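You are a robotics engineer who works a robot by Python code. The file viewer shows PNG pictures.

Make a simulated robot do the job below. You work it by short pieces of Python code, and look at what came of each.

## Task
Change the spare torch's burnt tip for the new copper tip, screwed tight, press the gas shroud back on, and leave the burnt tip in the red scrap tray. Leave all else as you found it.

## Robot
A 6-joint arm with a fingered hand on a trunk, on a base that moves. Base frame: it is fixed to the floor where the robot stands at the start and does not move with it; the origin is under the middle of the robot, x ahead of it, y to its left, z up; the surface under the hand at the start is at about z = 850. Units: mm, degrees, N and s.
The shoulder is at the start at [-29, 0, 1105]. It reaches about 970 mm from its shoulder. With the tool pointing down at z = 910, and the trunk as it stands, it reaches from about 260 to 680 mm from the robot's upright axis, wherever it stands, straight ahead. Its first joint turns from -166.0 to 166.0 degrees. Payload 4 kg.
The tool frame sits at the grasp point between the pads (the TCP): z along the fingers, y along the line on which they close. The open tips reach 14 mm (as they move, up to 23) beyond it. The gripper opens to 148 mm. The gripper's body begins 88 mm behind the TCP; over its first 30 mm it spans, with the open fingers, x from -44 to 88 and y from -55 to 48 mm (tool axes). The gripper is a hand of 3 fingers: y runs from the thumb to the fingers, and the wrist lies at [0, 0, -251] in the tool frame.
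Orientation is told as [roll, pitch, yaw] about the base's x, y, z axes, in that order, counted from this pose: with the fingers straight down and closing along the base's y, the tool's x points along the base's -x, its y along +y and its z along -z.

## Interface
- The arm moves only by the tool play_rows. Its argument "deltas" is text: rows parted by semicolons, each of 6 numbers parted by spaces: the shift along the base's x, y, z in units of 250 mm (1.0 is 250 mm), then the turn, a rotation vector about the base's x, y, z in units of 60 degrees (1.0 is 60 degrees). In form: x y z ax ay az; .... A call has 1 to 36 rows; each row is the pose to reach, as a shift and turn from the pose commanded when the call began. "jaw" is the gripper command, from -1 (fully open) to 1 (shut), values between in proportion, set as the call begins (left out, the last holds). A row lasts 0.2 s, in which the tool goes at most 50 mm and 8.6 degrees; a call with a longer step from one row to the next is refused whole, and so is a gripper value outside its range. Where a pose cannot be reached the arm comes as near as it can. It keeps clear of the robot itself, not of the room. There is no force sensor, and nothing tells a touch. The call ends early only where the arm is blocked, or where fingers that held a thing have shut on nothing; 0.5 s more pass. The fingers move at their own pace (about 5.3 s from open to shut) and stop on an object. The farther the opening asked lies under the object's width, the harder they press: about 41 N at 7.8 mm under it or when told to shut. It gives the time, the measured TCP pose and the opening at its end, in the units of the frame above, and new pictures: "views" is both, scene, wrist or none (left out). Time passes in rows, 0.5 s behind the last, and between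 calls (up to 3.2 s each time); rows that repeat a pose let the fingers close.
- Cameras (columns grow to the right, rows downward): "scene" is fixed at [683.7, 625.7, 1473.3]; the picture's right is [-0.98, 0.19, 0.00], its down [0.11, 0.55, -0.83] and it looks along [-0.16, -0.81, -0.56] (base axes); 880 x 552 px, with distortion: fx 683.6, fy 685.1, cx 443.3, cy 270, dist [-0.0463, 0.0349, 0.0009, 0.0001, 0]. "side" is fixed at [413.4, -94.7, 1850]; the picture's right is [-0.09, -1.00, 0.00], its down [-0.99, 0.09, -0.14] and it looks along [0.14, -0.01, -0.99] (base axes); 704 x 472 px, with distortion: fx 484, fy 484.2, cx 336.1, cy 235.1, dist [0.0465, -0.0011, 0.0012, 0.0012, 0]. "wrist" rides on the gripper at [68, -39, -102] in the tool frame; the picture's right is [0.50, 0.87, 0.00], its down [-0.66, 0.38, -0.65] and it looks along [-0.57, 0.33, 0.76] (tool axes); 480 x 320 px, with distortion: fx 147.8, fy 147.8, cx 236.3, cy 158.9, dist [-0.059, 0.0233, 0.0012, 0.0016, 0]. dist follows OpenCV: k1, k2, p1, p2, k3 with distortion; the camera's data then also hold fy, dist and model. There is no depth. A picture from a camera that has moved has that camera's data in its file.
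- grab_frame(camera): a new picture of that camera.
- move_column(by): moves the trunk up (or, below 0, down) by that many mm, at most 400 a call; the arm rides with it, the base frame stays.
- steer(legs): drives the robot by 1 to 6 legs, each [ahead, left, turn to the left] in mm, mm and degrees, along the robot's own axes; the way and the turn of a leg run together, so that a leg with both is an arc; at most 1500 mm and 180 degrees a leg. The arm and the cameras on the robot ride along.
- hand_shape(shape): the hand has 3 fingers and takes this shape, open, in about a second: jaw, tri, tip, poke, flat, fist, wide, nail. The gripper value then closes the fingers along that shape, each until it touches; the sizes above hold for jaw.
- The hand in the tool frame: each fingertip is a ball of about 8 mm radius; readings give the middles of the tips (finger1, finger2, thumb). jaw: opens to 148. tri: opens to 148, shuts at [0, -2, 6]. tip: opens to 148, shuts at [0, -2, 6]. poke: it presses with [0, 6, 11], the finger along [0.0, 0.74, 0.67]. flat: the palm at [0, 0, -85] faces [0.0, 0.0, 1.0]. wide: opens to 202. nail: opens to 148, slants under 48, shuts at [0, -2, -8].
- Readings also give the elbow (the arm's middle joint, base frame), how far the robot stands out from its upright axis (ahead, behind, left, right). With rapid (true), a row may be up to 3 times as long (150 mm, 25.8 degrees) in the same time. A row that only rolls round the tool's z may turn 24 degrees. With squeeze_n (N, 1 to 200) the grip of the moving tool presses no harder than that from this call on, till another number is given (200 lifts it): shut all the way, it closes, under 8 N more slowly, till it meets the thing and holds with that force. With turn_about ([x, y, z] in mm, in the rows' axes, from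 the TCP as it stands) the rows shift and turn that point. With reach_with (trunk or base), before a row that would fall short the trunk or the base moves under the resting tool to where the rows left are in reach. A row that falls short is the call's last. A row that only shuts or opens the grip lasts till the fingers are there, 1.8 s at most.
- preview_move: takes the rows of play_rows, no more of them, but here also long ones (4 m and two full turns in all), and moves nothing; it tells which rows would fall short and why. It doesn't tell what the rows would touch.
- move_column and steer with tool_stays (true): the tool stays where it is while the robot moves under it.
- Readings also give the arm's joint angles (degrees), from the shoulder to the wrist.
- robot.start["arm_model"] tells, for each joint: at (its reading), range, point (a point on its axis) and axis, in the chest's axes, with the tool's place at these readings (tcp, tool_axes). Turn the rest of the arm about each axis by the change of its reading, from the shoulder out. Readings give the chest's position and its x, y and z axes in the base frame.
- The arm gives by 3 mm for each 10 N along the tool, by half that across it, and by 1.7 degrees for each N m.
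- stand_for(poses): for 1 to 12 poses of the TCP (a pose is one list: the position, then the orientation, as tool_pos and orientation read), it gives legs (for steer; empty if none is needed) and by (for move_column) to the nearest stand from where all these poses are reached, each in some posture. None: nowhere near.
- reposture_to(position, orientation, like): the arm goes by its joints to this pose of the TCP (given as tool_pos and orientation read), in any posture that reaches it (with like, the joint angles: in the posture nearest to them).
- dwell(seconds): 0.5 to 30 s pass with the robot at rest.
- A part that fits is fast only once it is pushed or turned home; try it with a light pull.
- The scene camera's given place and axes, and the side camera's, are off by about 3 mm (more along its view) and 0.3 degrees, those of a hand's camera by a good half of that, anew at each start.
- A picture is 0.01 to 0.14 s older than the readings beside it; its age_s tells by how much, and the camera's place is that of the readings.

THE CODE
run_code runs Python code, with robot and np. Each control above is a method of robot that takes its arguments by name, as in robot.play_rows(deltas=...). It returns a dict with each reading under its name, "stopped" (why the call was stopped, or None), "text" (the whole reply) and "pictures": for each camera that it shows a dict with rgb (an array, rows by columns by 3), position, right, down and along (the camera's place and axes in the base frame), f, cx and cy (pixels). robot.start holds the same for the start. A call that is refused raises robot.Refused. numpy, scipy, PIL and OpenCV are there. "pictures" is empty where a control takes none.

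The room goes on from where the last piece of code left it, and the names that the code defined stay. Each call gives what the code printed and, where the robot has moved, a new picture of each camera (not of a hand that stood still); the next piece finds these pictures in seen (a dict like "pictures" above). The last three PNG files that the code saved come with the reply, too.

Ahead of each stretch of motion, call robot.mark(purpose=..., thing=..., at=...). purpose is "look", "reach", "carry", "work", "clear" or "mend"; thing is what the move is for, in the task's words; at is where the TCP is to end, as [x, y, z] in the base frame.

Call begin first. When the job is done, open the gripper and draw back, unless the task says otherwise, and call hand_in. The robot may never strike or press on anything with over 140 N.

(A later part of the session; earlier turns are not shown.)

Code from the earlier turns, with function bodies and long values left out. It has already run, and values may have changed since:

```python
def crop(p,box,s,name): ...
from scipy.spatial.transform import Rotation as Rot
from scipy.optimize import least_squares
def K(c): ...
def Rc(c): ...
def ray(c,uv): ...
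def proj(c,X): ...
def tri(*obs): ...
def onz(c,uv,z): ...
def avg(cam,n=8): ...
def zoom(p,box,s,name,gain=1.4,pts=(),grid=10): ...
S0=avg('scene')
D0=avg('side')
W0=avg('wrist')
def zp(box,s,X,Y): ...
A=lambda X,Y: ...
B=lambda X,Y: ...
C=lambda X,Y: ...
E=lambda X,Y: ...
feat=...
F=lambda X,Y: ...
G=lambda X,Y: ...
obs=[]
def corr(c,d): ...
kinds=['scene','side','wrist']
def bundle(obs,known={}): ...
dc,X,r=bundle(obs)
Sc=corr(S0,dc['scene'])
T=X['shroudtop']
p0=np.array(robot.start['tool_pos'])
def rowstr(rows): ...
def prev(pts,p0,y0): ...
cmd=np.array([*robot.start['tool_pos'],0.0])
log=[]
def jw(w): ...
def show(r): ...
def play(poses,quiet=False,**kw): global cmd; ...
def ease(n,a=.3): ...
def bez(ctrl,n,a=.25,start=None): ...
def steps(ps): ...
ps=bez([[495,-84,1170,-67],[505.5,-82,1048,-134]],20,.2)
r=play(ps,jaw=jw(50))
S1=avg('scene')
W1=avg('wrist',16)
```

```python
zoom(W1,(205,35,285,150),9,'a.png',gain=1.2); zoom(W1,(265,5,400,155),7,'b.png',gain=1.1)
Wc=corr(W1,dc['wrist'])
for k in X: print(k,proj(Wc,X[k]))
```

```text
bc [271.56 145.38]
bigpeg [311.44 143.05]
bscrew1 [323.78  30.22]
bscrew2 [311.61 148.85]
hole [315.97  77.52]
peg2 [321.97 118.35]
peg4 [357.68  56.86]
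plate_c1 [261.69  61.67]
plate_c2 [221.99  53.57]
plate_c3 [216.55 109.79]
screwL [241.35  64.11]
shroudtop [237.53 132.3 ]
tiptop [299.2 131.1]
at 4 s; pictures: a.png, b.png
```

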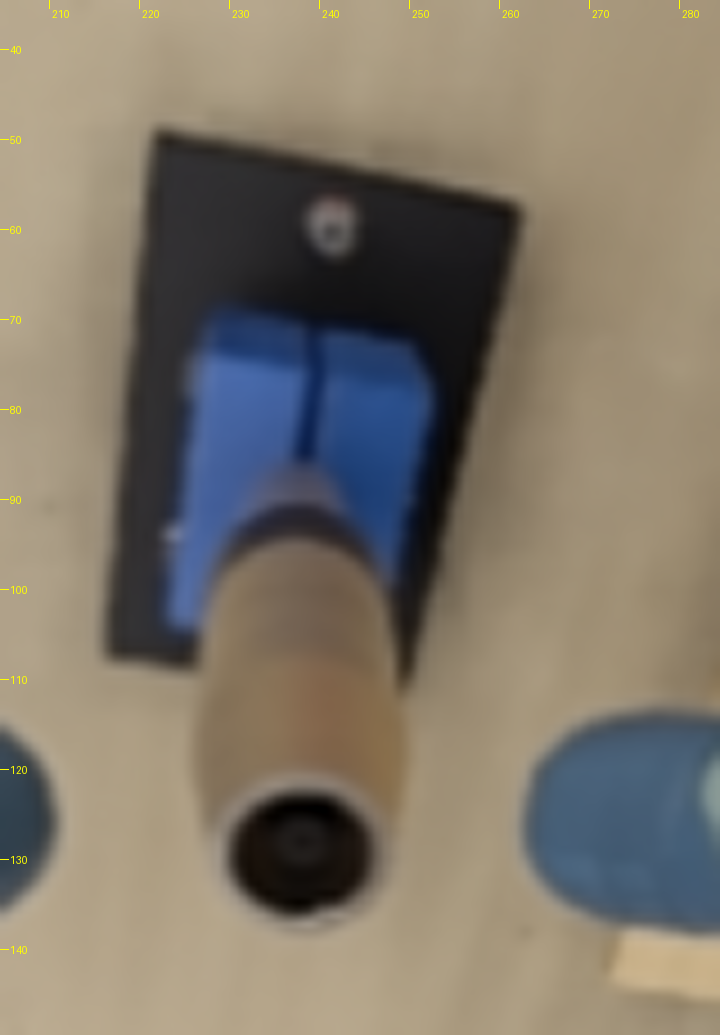

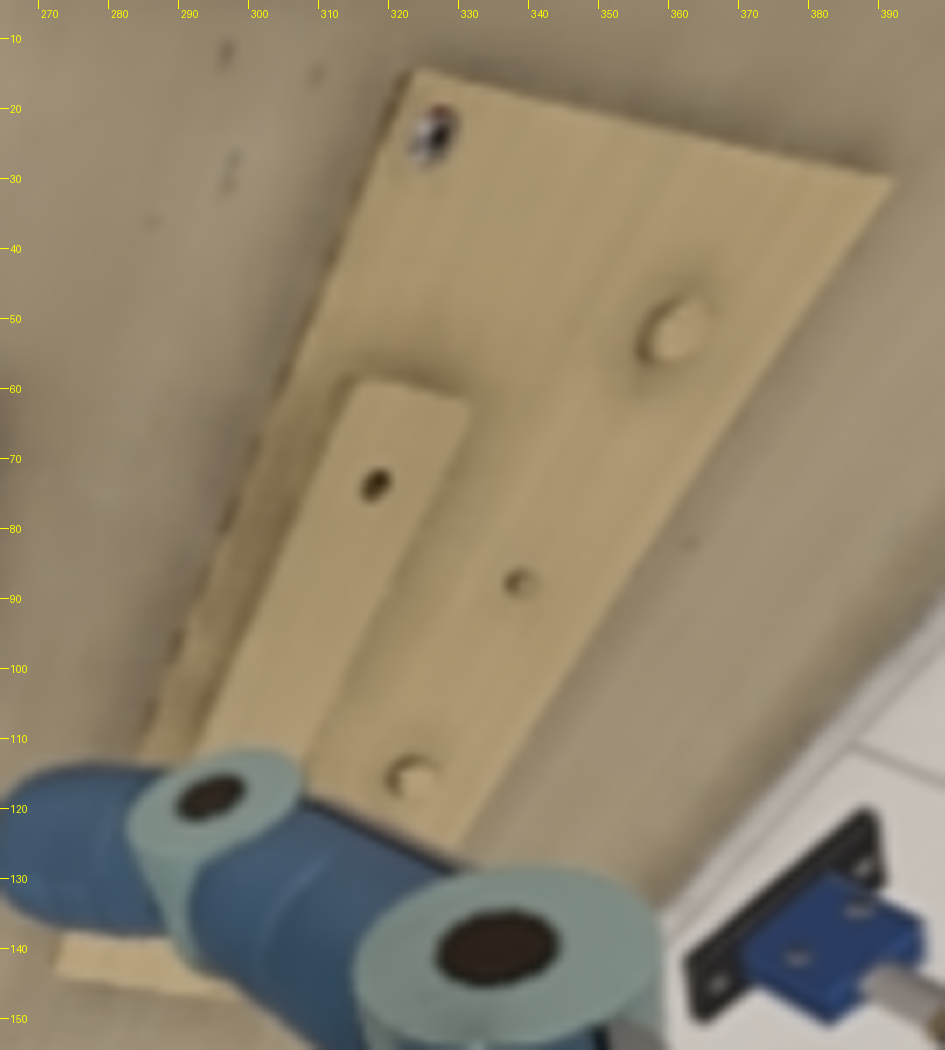

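```python
H=lambda X,Y: zp((205,35),9,X,Y); I=lambda X,Y: zp((265,5),7,X,Y)
for k,uv in {'shroudtop':H(301,853),'plate_c2':H(155,128),'plate_c1':H(525,205),'plate_c3':H(104,660),'screwL':H(331,228),'bscrew1':I(437,135),'hole':I(376,484),'peg4':I(680,329),'peg2':I(418,780),'bc':I(53,974)}.items():
    obs.append(('wrist',W1,k,uv,.4))
dc,X,r=bundle(obs); print(dc); 
for k in X: print(k,X[k])
print(np.abs(r.fun).max(), r.fun[18:].std())
cov=np.linalg.inv(r.jac.T@r.jac); print(dict(zip(X,np.sqrt(np.diag(cov))[18:].reshape(-1,3))))
Sc=corr(S0,dc['scene']); Wc=corr(W1,dc['wrist'])
def toolR(r):
    return Rot.from_euler('xyz',r['orientation'],degrees=True).as_matrix()@np.diag([-1,1,-1.])
def tipsB(r): return np.array(r['tool_pos'])+np.array(r['fingertips'])@toolR(r).T
rr=log[-1][1]
zoom(S1,(410,180,530,330),7,'b.png',pts=proj(Sc,tipsB(rr)))
zoom(W1,(170,100,300,200),7,'a.png',gain=1.1,pts=proj(Wc,tipsB(rr)))
T=X['shroudtop']
for z in range(935,1000,5): print(z,proj(Sc,[T[0]+13*.24,T[1]+13*.97,z]))
```

```text
{'scene': array([ 0.91,  0.75, -0.34,  0.18, -0.11,  0.14]), 'side': array([ 1.03, -0.08, -0.69,  0.04, -0.12, -0.08]), 'wrist': array([ 0.13,  1.14,  4.06,  0.29, -0.01,  0.01])}
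bc [ 556.77 -228.74  856.3 ]
bigpeg [ 643.58 -228.11  876.54]
bscrew1 [653.7  -28.95 859.4 ]
bscrew2 [ 652.86 -260.38  859.56]
hole [643.94 -91.34 869.73]
peg2 [ 666.29 -177.66  863.91]
peg4 [710.3  -76.41 863.8 ]
plate_c1 [557.83 -49.07 851.71]
plate_c2 [494.72 -21.17 852.88]
plate_c3 [ 454.64 -112.47  853.93]
screwL [522.58 -43.61 857.13]
shroudtop [ 506.46  -80.75 1017.85]
tiptop [ 607.63 -173.98  899.82]
2.412153325124982 0.2716979803995123
{'bc': array([0.86, 1.16, 3.99]), 'bigpeg': array([1.09, 1.23, 3.88]), 'bscrew1': array([1.01, 0.79, 3.44]), 'bscrew2': array([1.15, 1.33, 4.04]), 'hole': array([1.  , 0.86, 3.56]), 'peg2': array([1.11, 1.13, 3.82]), 'peg4': array([1.23, 0.88, 3.54]), 'plate_c1': array([0.81, 0.76, 3.57]), 'plate_c2': array([0.73, 0.71, 3.53]), 'plate_c3': array([0.75, 0.82, 3.74]), 'screwL': array([0.76, 0.74, 3.54]), 'shroudtop': array([0.66, 0.76, 2.88]), 'tiptop': array([0.93, 1.02, 3.62])}
935 [468.88 304.21]
940 [468.97 301.14]
945 [469.07 298.04]
950 [469.16 294.93]
955 [469.25 291.79]
960 [469.35 288.64]
965 [469.45 285.46]
970 [469.54 282.27]
975 [469.64 279.05]
980 [469.74 275.81]
985 [469.83 272.56]
990 [469.93 269.28]
995 [470.03 265.98]
at 4 s; pictures: b.png, a.png
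```

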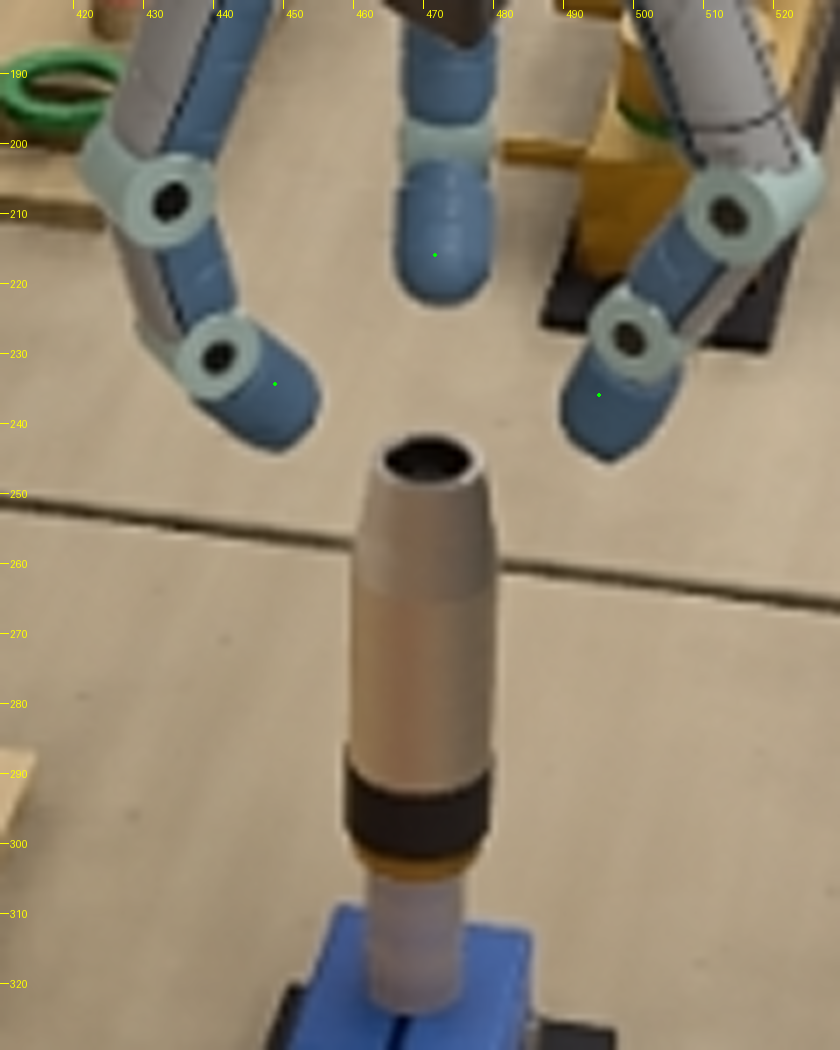

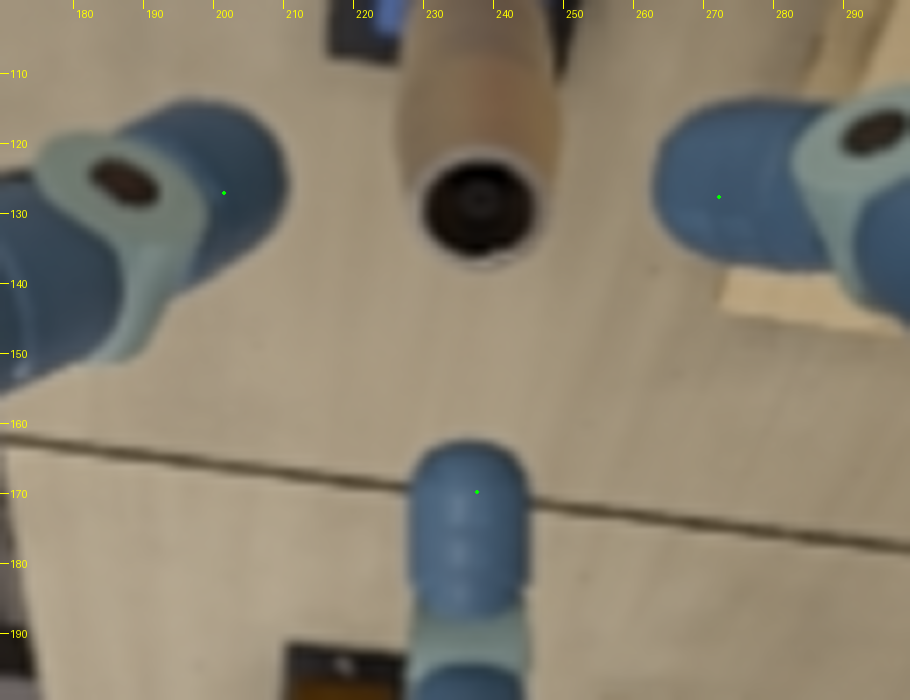

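```python
robot.mark(purpose='reach',thing='gas shroud',at=[506.2,-80.8,991])
r=play(bez([[506.2,-80.8,1025,-134],[506.2,-80.8,991,-134]],6),jaw=jw(36))
S2=avg('scene');W2=avg('wrist',16); r2=r
Wc=corr(W2,dc['wrist'])
for k in X: print(k,proj(Wc,X[k]))
zoom(W2,(170,40,300,230),6,'a.png',gain=1.2); zoom(S2,(410,180,530,330),7,'b.png'); zoom(W2,(275,5,440,185),6,'c.png',gain=1.1)
```

```text
t 5.9 stop None cmd [ 506.2  -80.8  991.  -134. ] pos [507.1, -80.1, 990.6] ori [0.1, 0.0, -133.8] w 36.0 
   tips [[22.7, 13.5, 5.9], [-21.9, 13.6, 6.2], [-0.3, -26.3, 6.4]] ctr [ 0.37 -0.14] rad 26.17 
   j [9.0, 24.0, 0.0, 91.2, 1.7, 56.3, 34.1] chest [-57.8, -0.7, 1110.5]
bc [277.35 160.12]
bigpeg [324.49 158.8 ]
bscrew1 [350.6   22.54]
bscrew2 [323.32 163.84]
hole [335.73  83.64]
peg2 [338.52 130.93]
peg4 [391.38  56.75]
plate_c1 [268.6   63.56]
plate_c2 [218.93  53.39]
plate_c3 [213.09 121.03]
screwL [243.05  66.66]
shroudtop [239.59 171.96]
tiptop [312.52 147.65]
at 6 s; pictures: scene, wrist, side, a.png, b.png, c.png
```

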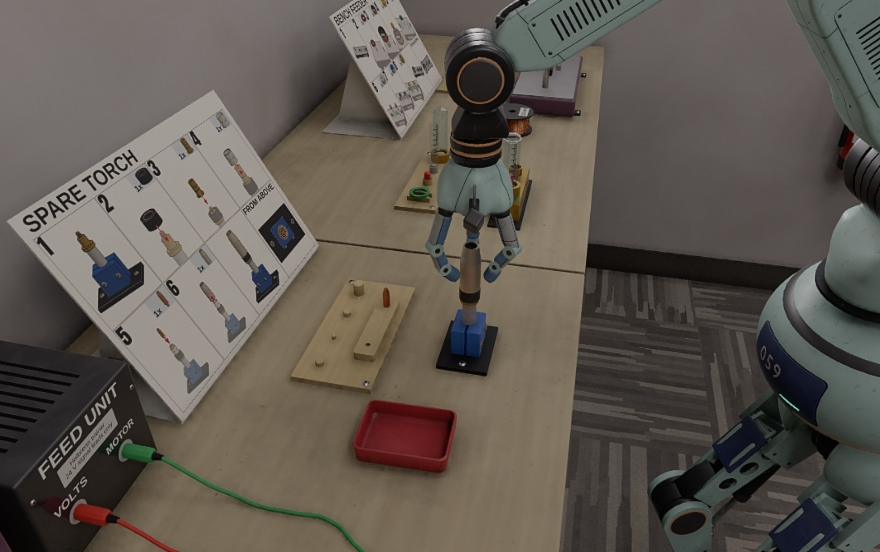

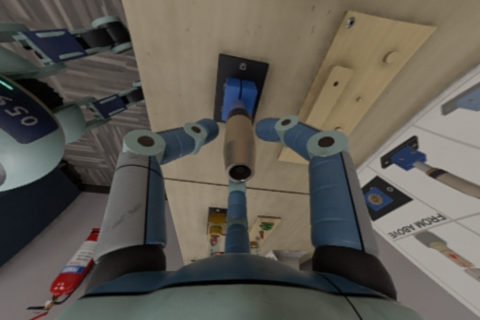

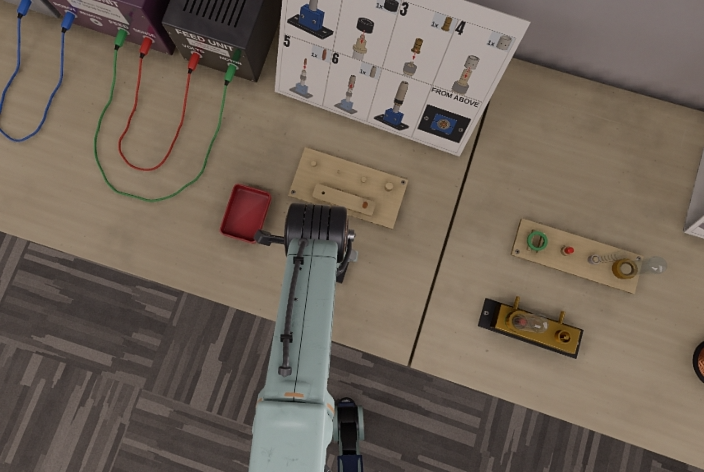

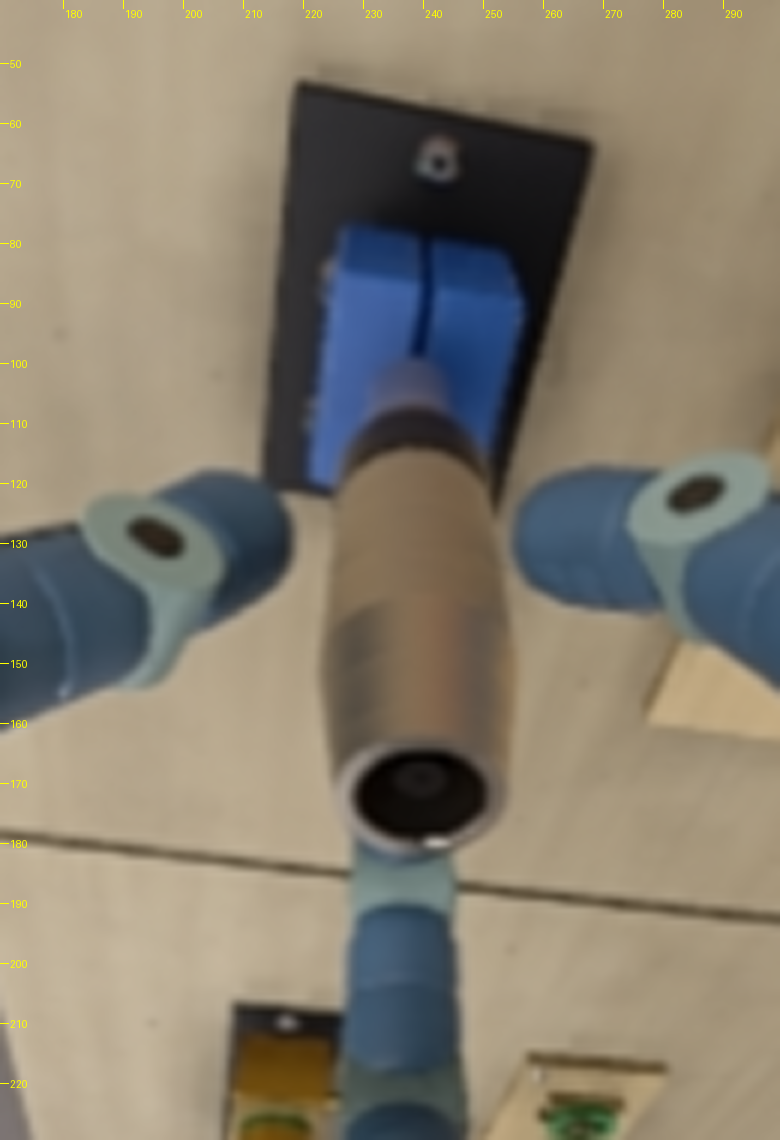

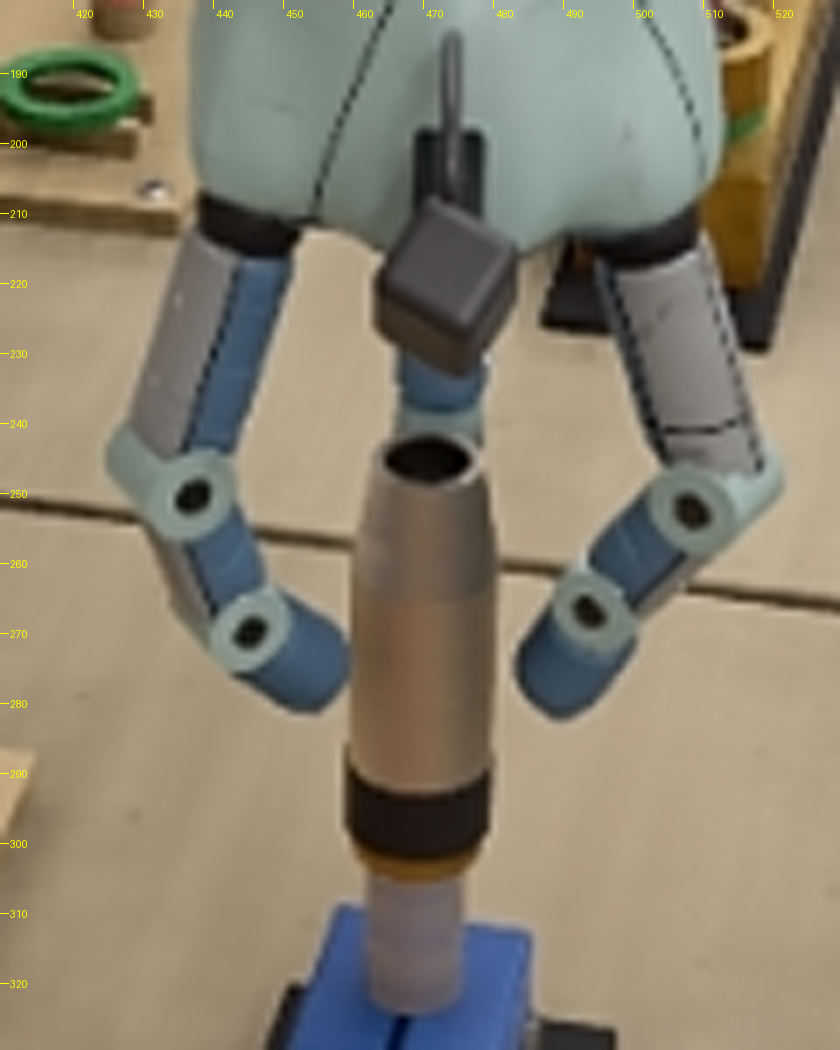

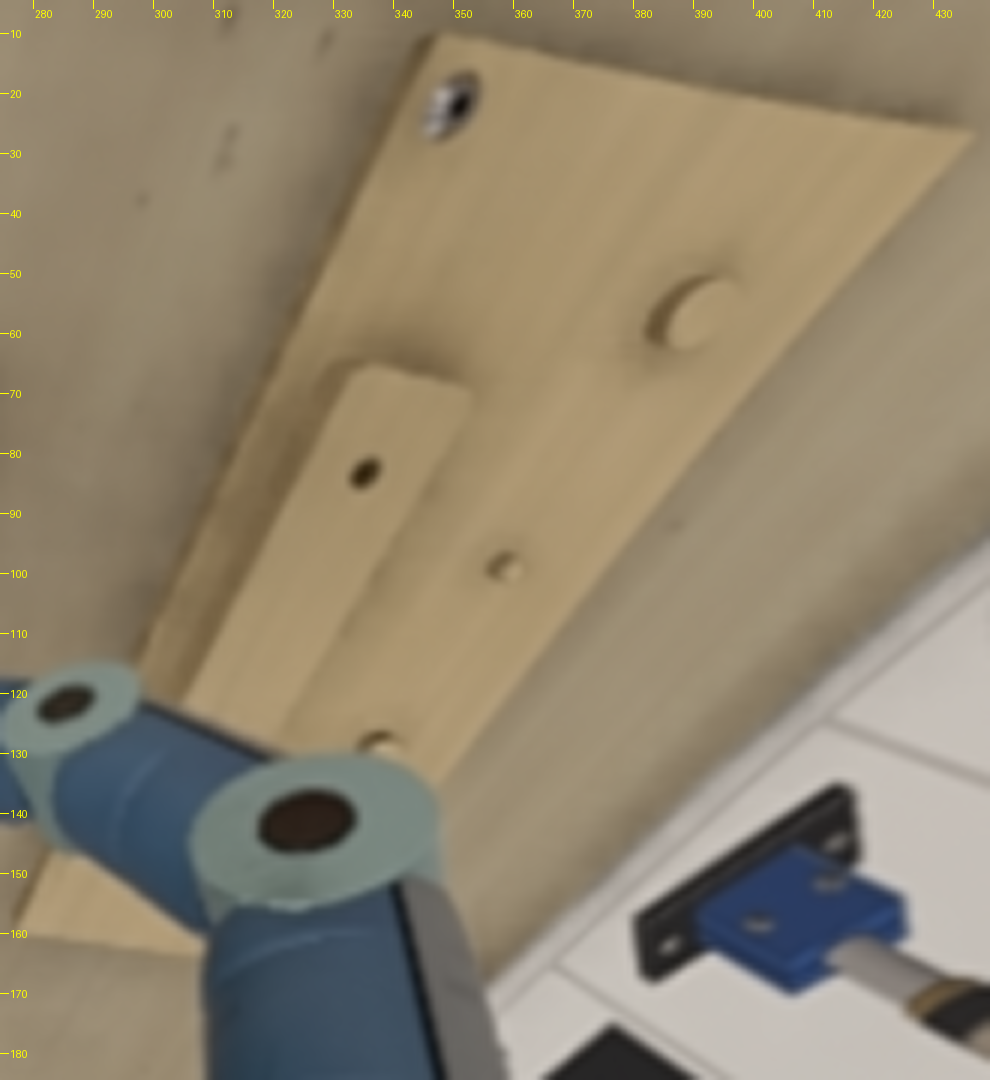

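```python
for W,rr,c in [(W0,robot.start,[*robot.start['tool_pos'],0]),(W1,log[0][1],log[0][0]),(W2,log[1][1],log[1][0])]:
    R=toolR(rr); print(R.T@(W['position']-np.array(rr['tool_pos'])), np.round(Rc(W)@R,4).tolist())
    R=toolR({'orientation':[0,0,c[3]]}); print('  cmd',R.T@(W['position']-np.array(c[:3])), np.round(Rc(W)@R,4).tolist())
J=lambda X,Y: zp((170,40),6,X,Y); L=lambda X,Y: zp((275,5),6,X,Y)
for k,uv in {'shroudtop':J(420,795),'plate_c2':J(297,80),'plate_c1':J(595,143),'plate_c3':J(261,488),'screwL':J(438,160),'bscrew1':L(457,106),'hole':L(365,473),'peg4':L(702,314),'bc':L(14,931)}.items():
    obs.append(('wrist',W2,k,uv,.4))
dc,X,r=bundle(obs); print(dc); 
for k in X: print(k,X[k])
print(robot.grab_frame(camera='wrist').keys())
```

```text
[  68.41  -37.92 -101.68] [[0.5017, 0.865, -0.0007], [-0.6545, 0.3791, -0.6541], [-0.5656, 0.3287, 0.7564]]
  cmd [  68.3  -37.8 -101.8] [[0.5002, 0.8659, -0.0016], [-0.6563, 0.378, -0.653], [-0.5648, 0.3277, 0.7574]]
[  67.29  -39.98 -100.95] [[0.4991, 0.8666, 0.0034], [-0.6543, 0.3794, -0.6542], [-0.5682, 0.3242, 0.7563]]
  cmd [  67.39  -40.05 -100.8 ] [[0.5006, 0.8657, 0.001], [-0.6548, 0.3794, -0.6537], [-0.5663, 0.3265, 0.7568]]
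[  65.36  -40.75 -101.37] [[0.4988, 0.8667, 0.002], [-0.6571, 0.3796, -0.6513], [-0.5652, 0.3235, 0.7589]]
  cmd [  66.35  -40.99 -100.9 ] [[0.5018, 0.865, 0.0005], [-0.6557, 0.3808, -0.6519], [-0.5641, 0.3268, 0.7583]]
{'scene': array([ 0.75,  0.42, -0.91,  0.26, -0.13,  0.13]), 'side': array([ 1.23, -0.03, -0.73,  0.05, -0.1 , -0.11]), 'wrist': array([ 0.12,  0.86,  5.  ,  0.21, -0.02,  0.02])}
bc [ 556.62 -228.86  854.44]
bigpeg [ 643.64 -228.26  875.02]
bscrew1 [653.85 -28.78 858.18]
bscrew2 [ 652.93 -260.58  857.97]
hole [643.96 -91.32 868.19]
peg2 [ 666.42 -177.76  862.46]
peg4 [710.56 -76.48 862.54]
plate_c1 [557.89 -48.96 850.36]
plate_c2 [494.74 -20.92 851.56]
plate_c3 [ 454.5  -112.41  852.45]
screwL [522.38 -43.32 855.85]
shroudtop [ 506.37  -80.85 1016.96]
tiptop [ 607.66 -174.05  898.42]
dict_keys(['stopped', 'text', 'taken', 'pictures'])
at 6 s; pictures: none, as the robot has not moved
```

```python
MO=np.array([68,-39,-102.]); MR=Rc({'right':[0.5008,0.8655,0.0],'down':[-0.6556,0.3794,-0.6529],'along':[-0.5651,0.327,0.7575]})
def truep(W):
    R=Rc(W).T@MR; p=np.array(W['position'])-R@MO
    return p,Rot.from_matrix(R@np.diag([-1,1,-1.])).as_euler('xyz',degrees=True),R
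def look(n=12):
    S=avg('scene',4);W=avg('wrist',n); p,e,R=truep(W); print('   true',p,e,'true-cmd',p-cmd[:3]); return S,W
p=[508.5,-81.1,991,-134]
r=play([p]*4,jaw=1,squeeze_n=35); print([l[1]['robot x, y, heading'] for l in log])
S3,W3=look()
zoom(W3,(170,90,300,200),8,'a.png',gain=1.2); zoom(S3,(410,200,530,330),7,'b.png')
```

```text
t 7.3 stop None cmd [ 508.5  -81.1  991.  -134. ] pos [509.5, -80.8, 991.4] ori [0.1, 0.0, -133.9] w 21.8 
   tips [[13.9, 7.6, 5.5], [-16.0, 9.7, 6.2], [-0.3, -17.1, 4.2]] ctr [-1.65  0.11] rad 17.26 
   j [8.9, 24.3, 0.0, 90.6, 1.6, 56.6, 34.3] chest [-57.5, -0.5, 1110.6]
[[2.4, 0.9, -0.1], [2.4, 0.9, -0.1], [2.4, 0.9, -0.1]]
   true [507.31 -80.01 990.78] [   0.03   -0.05 -133.99] true-cmd [-1.19  1.09 -0.22]
at 7 s; pictures: scene, wrist, side, a.png, b.png
```

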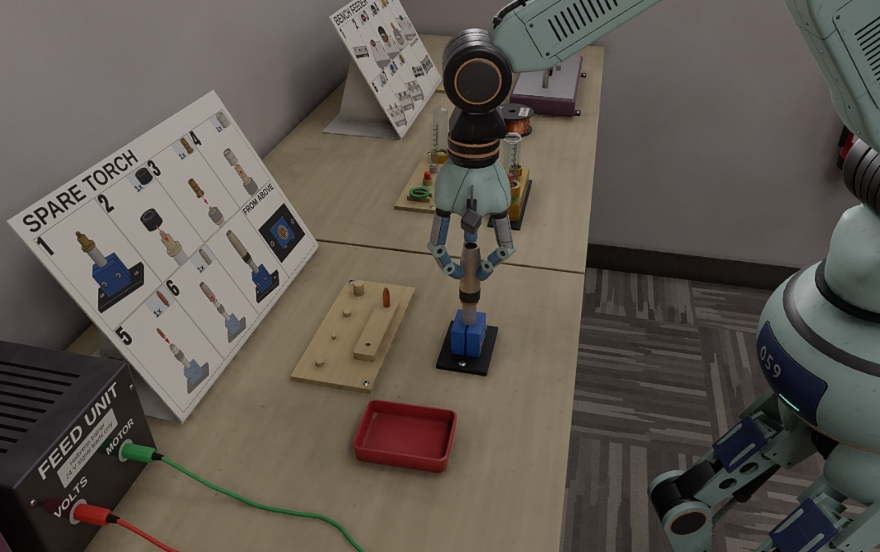

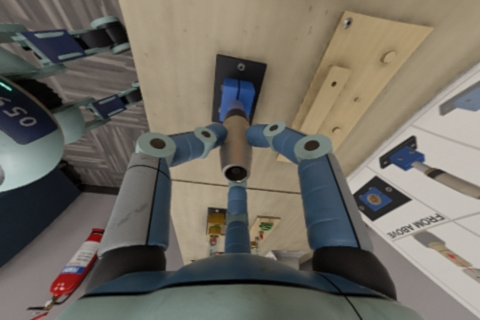

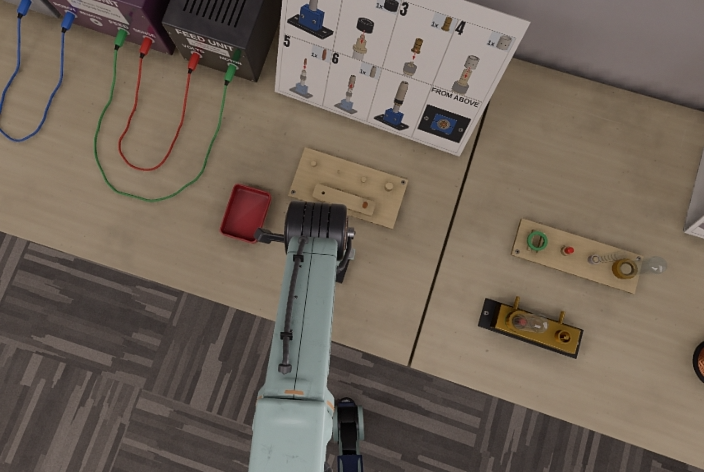

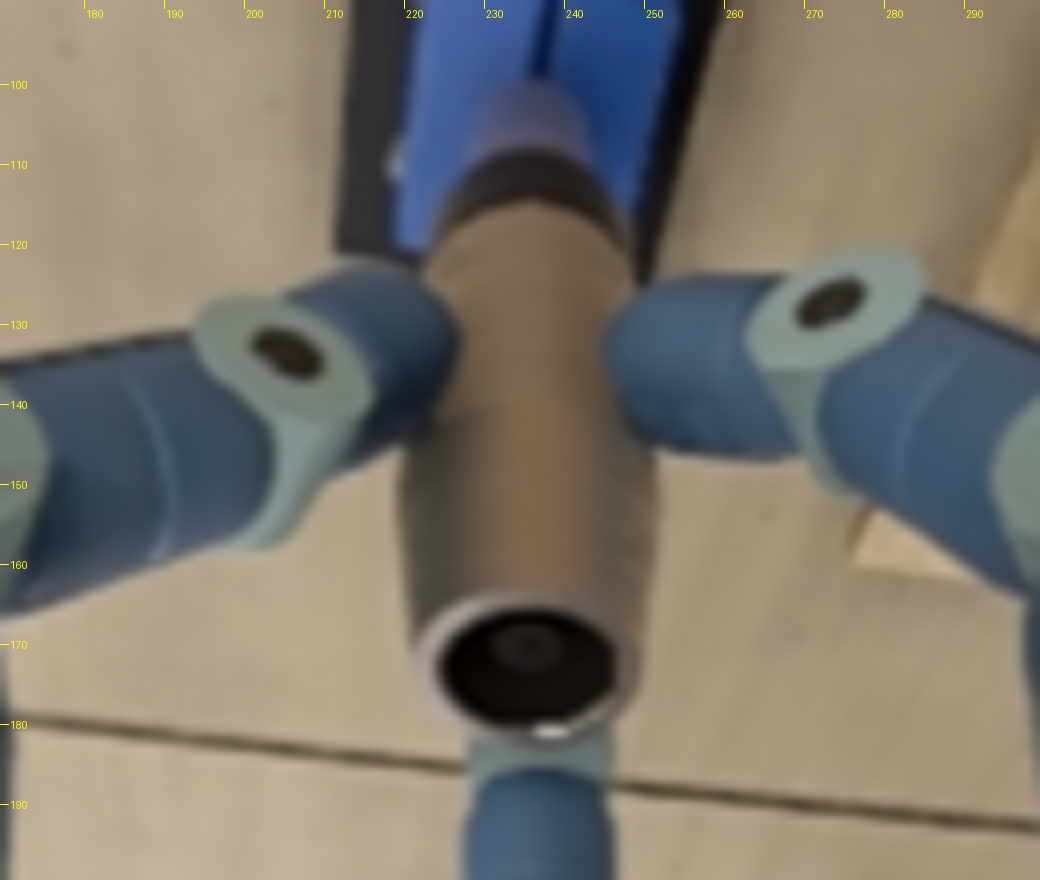

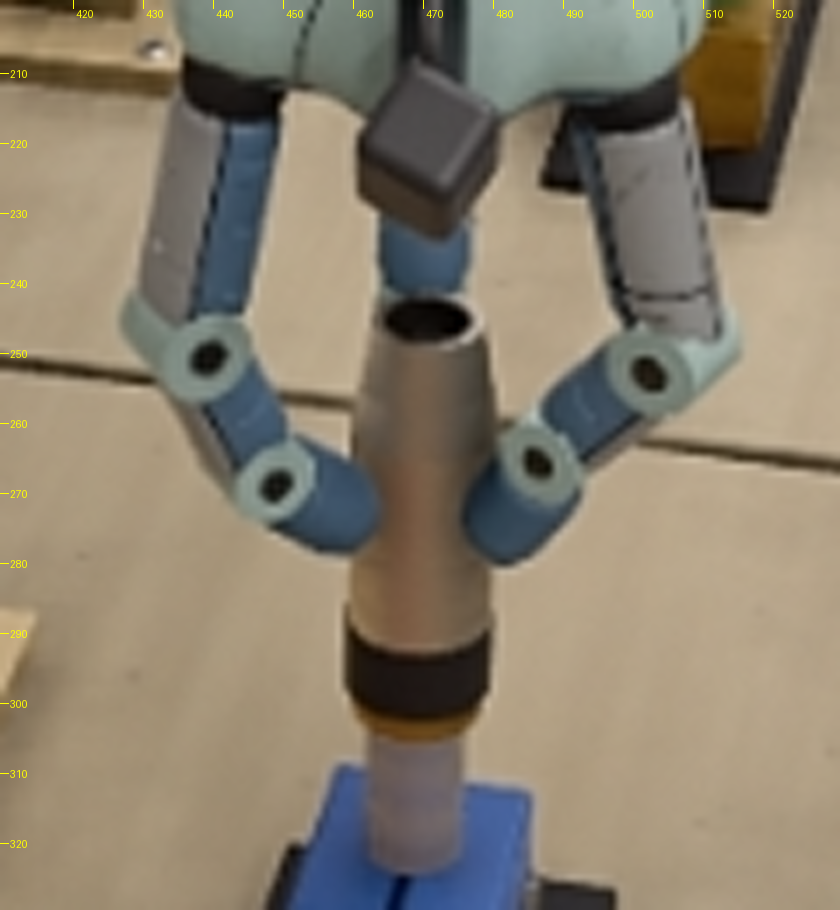

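```python
robot.mark(purpose='work',thing='gas shroud',at=[508,-81,1070])
r=play([[508.2,-81.1,z,-134] for z in (993,996,1000,1004,1009)])
S4,W4=look()
zoom(W4,(170,90,300,200),8,'a.png',gain=1.2); zoom(S4,(410,200,530,330),7,'b.png')
```

```text
t 8.8 stop None cmd [ 508.2  -81.1 1009.  -134. ] pos [508.3, -80.0, 1008.2] ori [0.1, 0.1, -133.8] w 22.3 
   tips [[13.9, 7.6, 5.5], [-16.0, 9.7, 6.2], [-0.3, -17.1, 4.2]] ctr [-1.65  0.11] rad 17.26 
   j [9.1, 23.0, 0.0, 89.7, 1.7, 58.8, 34.0] chest [-57.7, -0.7, 1110.6]
   true [ 507.26  -81.62 1009.28] [   0.05   -0.04 -133.98] true-cmd [-0.94 -0.52  0.28]
at 9 s; pictures: scene, wrist, side, a.png, b.png
```

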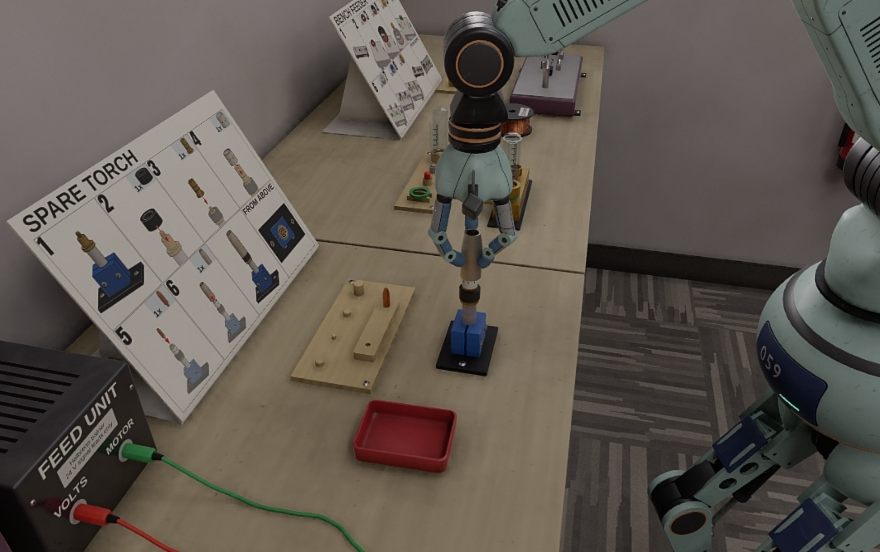

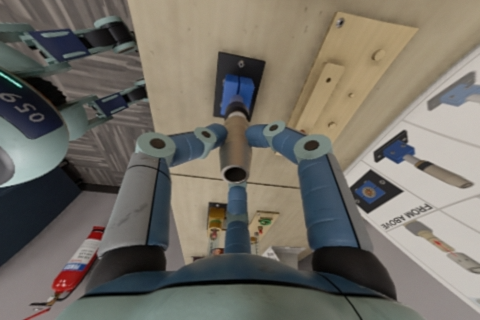

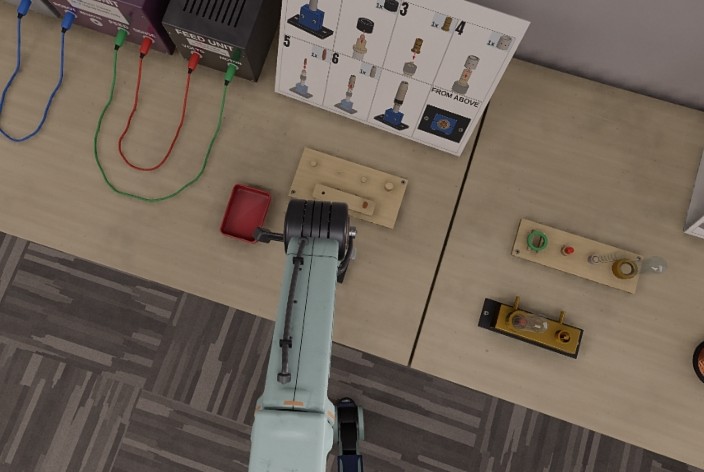

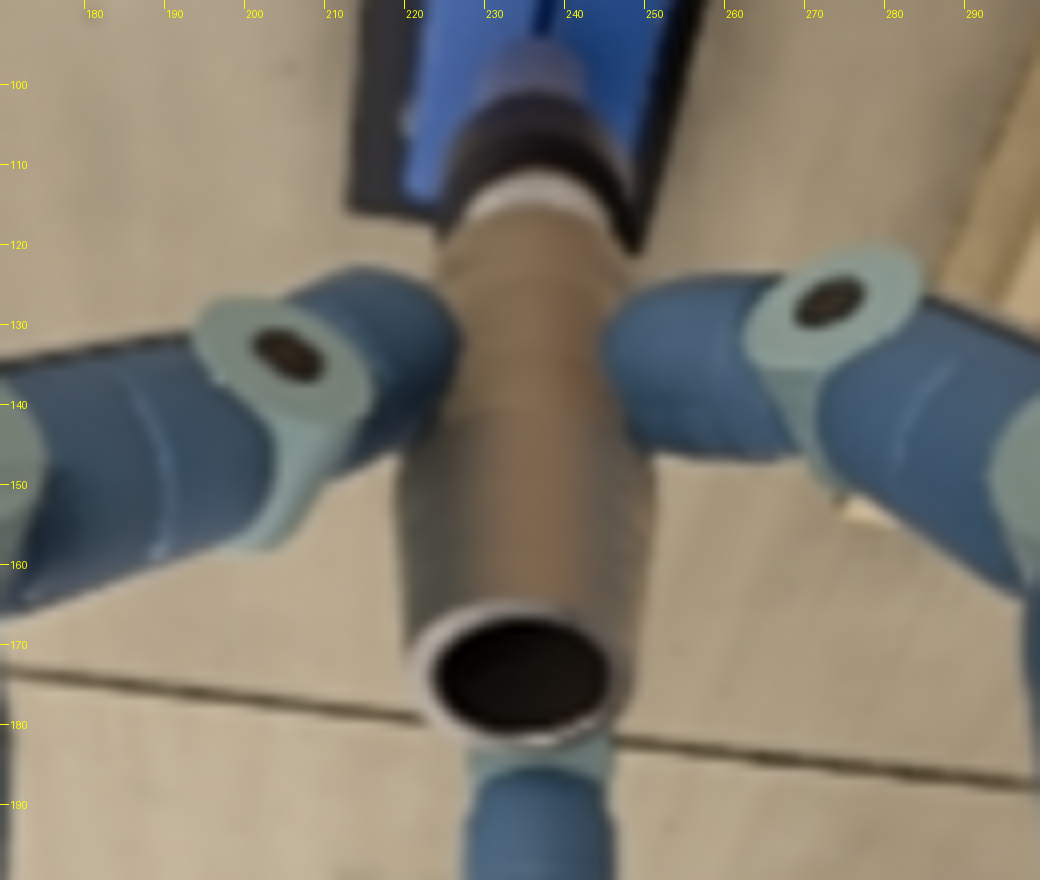

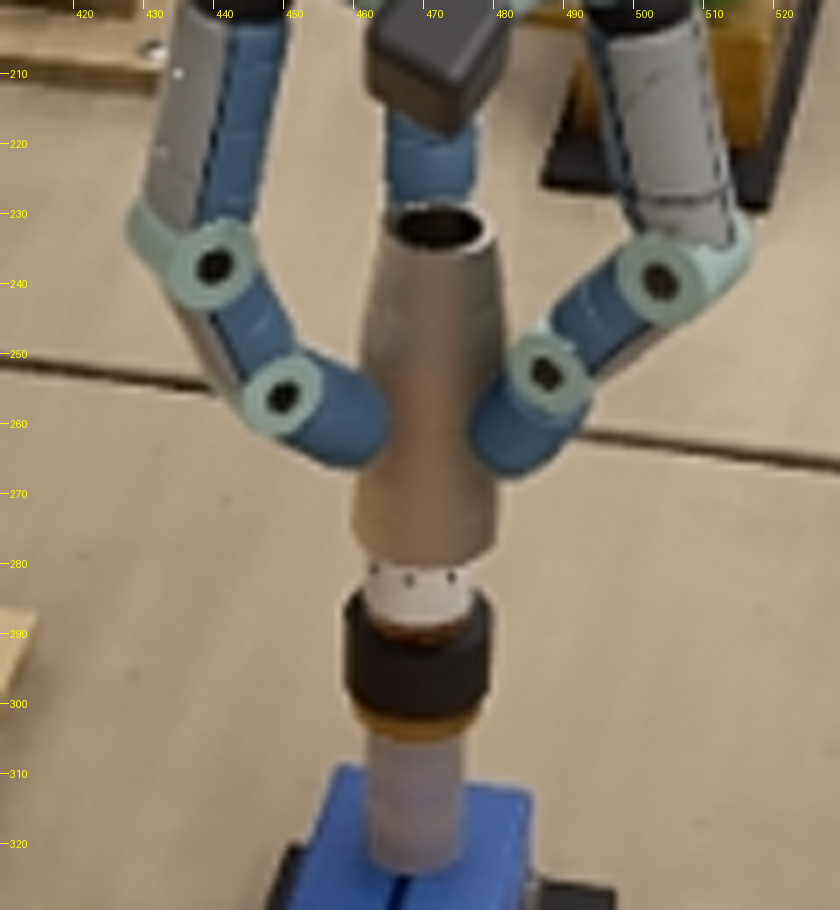

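```python
Sc=corr(S0,dc['scene']);Dc=corr(D0,dc['side'])
print('poster',tri((Sc,(319,245)),(Dc,(461,156))),tri((Sc,(214,90)),(Dc,(530,20))))
up=[[507.8,-81.1,z,-134] for z in (1015,1026,1040,1054,1067)]
ctrl=np.array([up[-1],[507.8,-81.1,1125,-174],[645,-228.3,1090,-225],[645,-228.3,925,-254]])
from math import comb
n=18; v=np.minimum(1,(1-(np.arange(n)+.5)/n)/.3+.15); ts=np.cumsum(v)/v.sum()
ps=up+[sum(comb(3,i)*t**i*(1-t)**(3-i)*ctrl[i] for i in range(4)) for t in ts]
print(steps(ps)); print(np.array(ps)); print(prev(ps,cmd[:3],cmd[3]))
```

```text
poster (array([ 698.38, -391.27,  848.99]), array([1.09, 1.09])) (array([ 834.1 , -450.28, 1113.51]), array([3.28, 3.28]))
(23, np.float64(24.88972237448313), np.float64(8.151974505146626))
[[ 507.8   -81.1  1015.   -134.  ]
 [ 507.8   -81.1  1026.   -134.  ]
 [ 507.8   -81.1  1040.   -134.  ]
 [ 507.8   -81.1  1054.   -134.  ]
 [ 507.8   -81.1  1067.   -134.  ]
 [ 509.33  -82.74 1076.74 -141.59]
 [ 513.65  -87.38 1084.27 -149.39]
 [ 520.37  -94.58 1089.52 -157.35]
 [ 529.08 -103.93 1092.46 -165.42]
 [ 539.4  -115.   1093.01 -173.55]
 [ 550.92 -127.36 1091.14 -181.7 ]
 [ 563.25 -140.59 1086.78 -189.82]
 [ 575.98 -154.25 1079.89 -197.87]
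 [ 588.74 -167.93 1070.41 -205.78]
 [ 601.1  -181.2  1058.28 -213.52]
 [ 612.69 -193.63 1043.45 -221.05]
 [ 623.09 -204.8  1025.88 -228.3 ]
 [ 631.92 -214.27 1005.5  -235.23]
 [ 638.69 -221.53  982.67 -241.69]
 [ 642.51 -225.63  962.07 -246.65]
 [ 644.3  -227.55  944.98 -250.26]
 [ 644.91 -228.2   932.39 -252.67]
 [ 645.   -228.3   925.   -254.  ]]
every row is in reach
fingertips at the last pose, as now bent (base frame): [[641.0, -243.0, 919.0], [631.0, -215.0, 918.0], [663.0, -223.0, 919.0]]
at 9 s; pictures: scene, wrist, side
```

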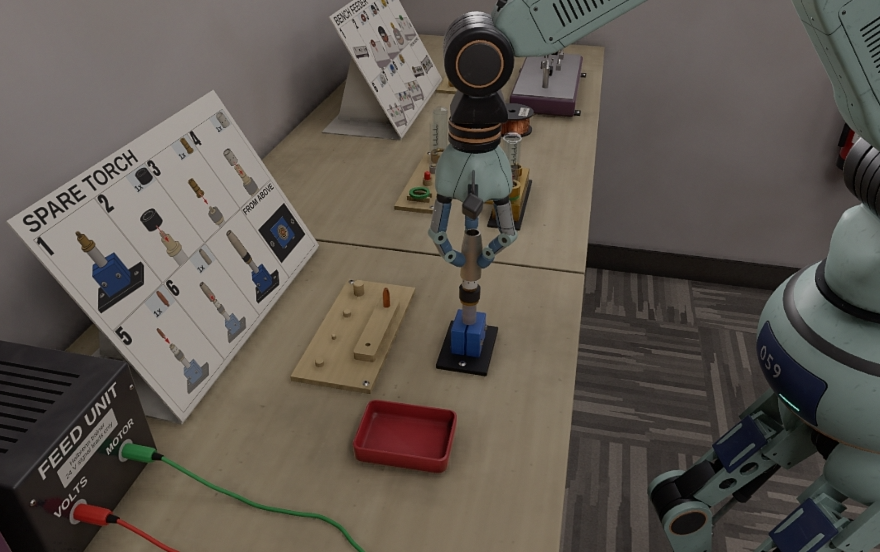

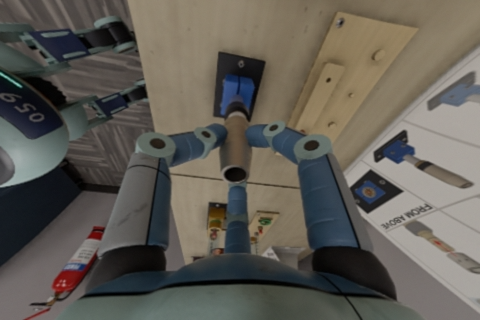

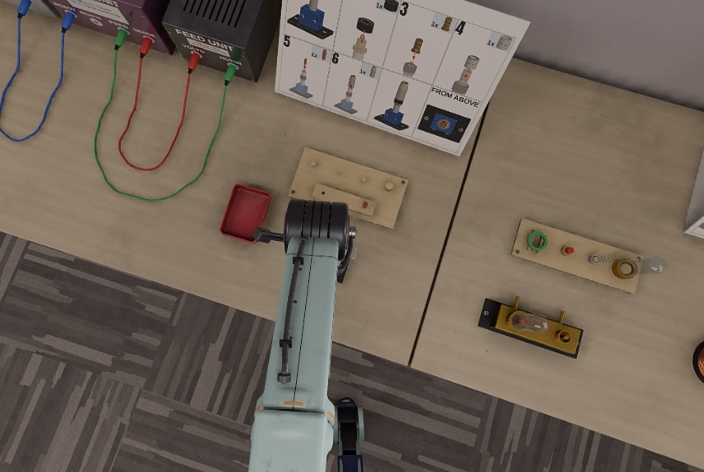

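```python
robot.mark(purpose='carry',thing='gas shroud',at=[645,-228,893])
ps[-1][2]=923
r=play(ps)
S5,W5=look(); D5=avg('side',3)
zoom(W5,(170,80,300,200),8,'a.png',gain=1.2); zoom(S5,(305,195,425,325),7,'b.png'); zoom(S5,(440,235,500,325),11,'c.png')
Wc=corr(W5,dc['wrist'])
for k in X: print(k,proj(Wc,X[k]))
```

```text
t 13.9 stop None cmd [ 645.  -228.3  923.  -254. ] pos [644.0, -228.3, 922.4] ori [0.2, 0.0, 106.0] w 22.0 
   tips [[12.6, 8.4, 5.4], [-15.8, 9.6, 5.4], [-0.3, -17.1, 4.2]] ctr [-1.99 -0.23] rad 16.95 
   j [19.2, 61.8, 0.0, 30.4, 2.6, 79.8, 144.5] chest [-57.6, -0.7, 1110.6]
   true [ 643.41 -229.48  922.35] [  0.26   0.02 106.02] true-cmd [-1.59 -1.18 -0.65]
bc [276.51 154.94]
bigpeg [234.76 122.83]
bscrew1 [150.72 186.45]
bscrew2 [250.71  90.17]
hole [171.54 177.02]
peg2 [192.67 132.05]
peg4 [126.66 156.27]
plate_c1 [201.38 200.54]
plate_c2 [215.8  216.67]
plate_c3 [257.44 209.21]
screwL [212.65 210.49]
shroudtop [227.2  318.11]
tiptop [223.68 178.35]
at 14 s; pictures: scene, wrist, side, a.png, b.png, c.png
```

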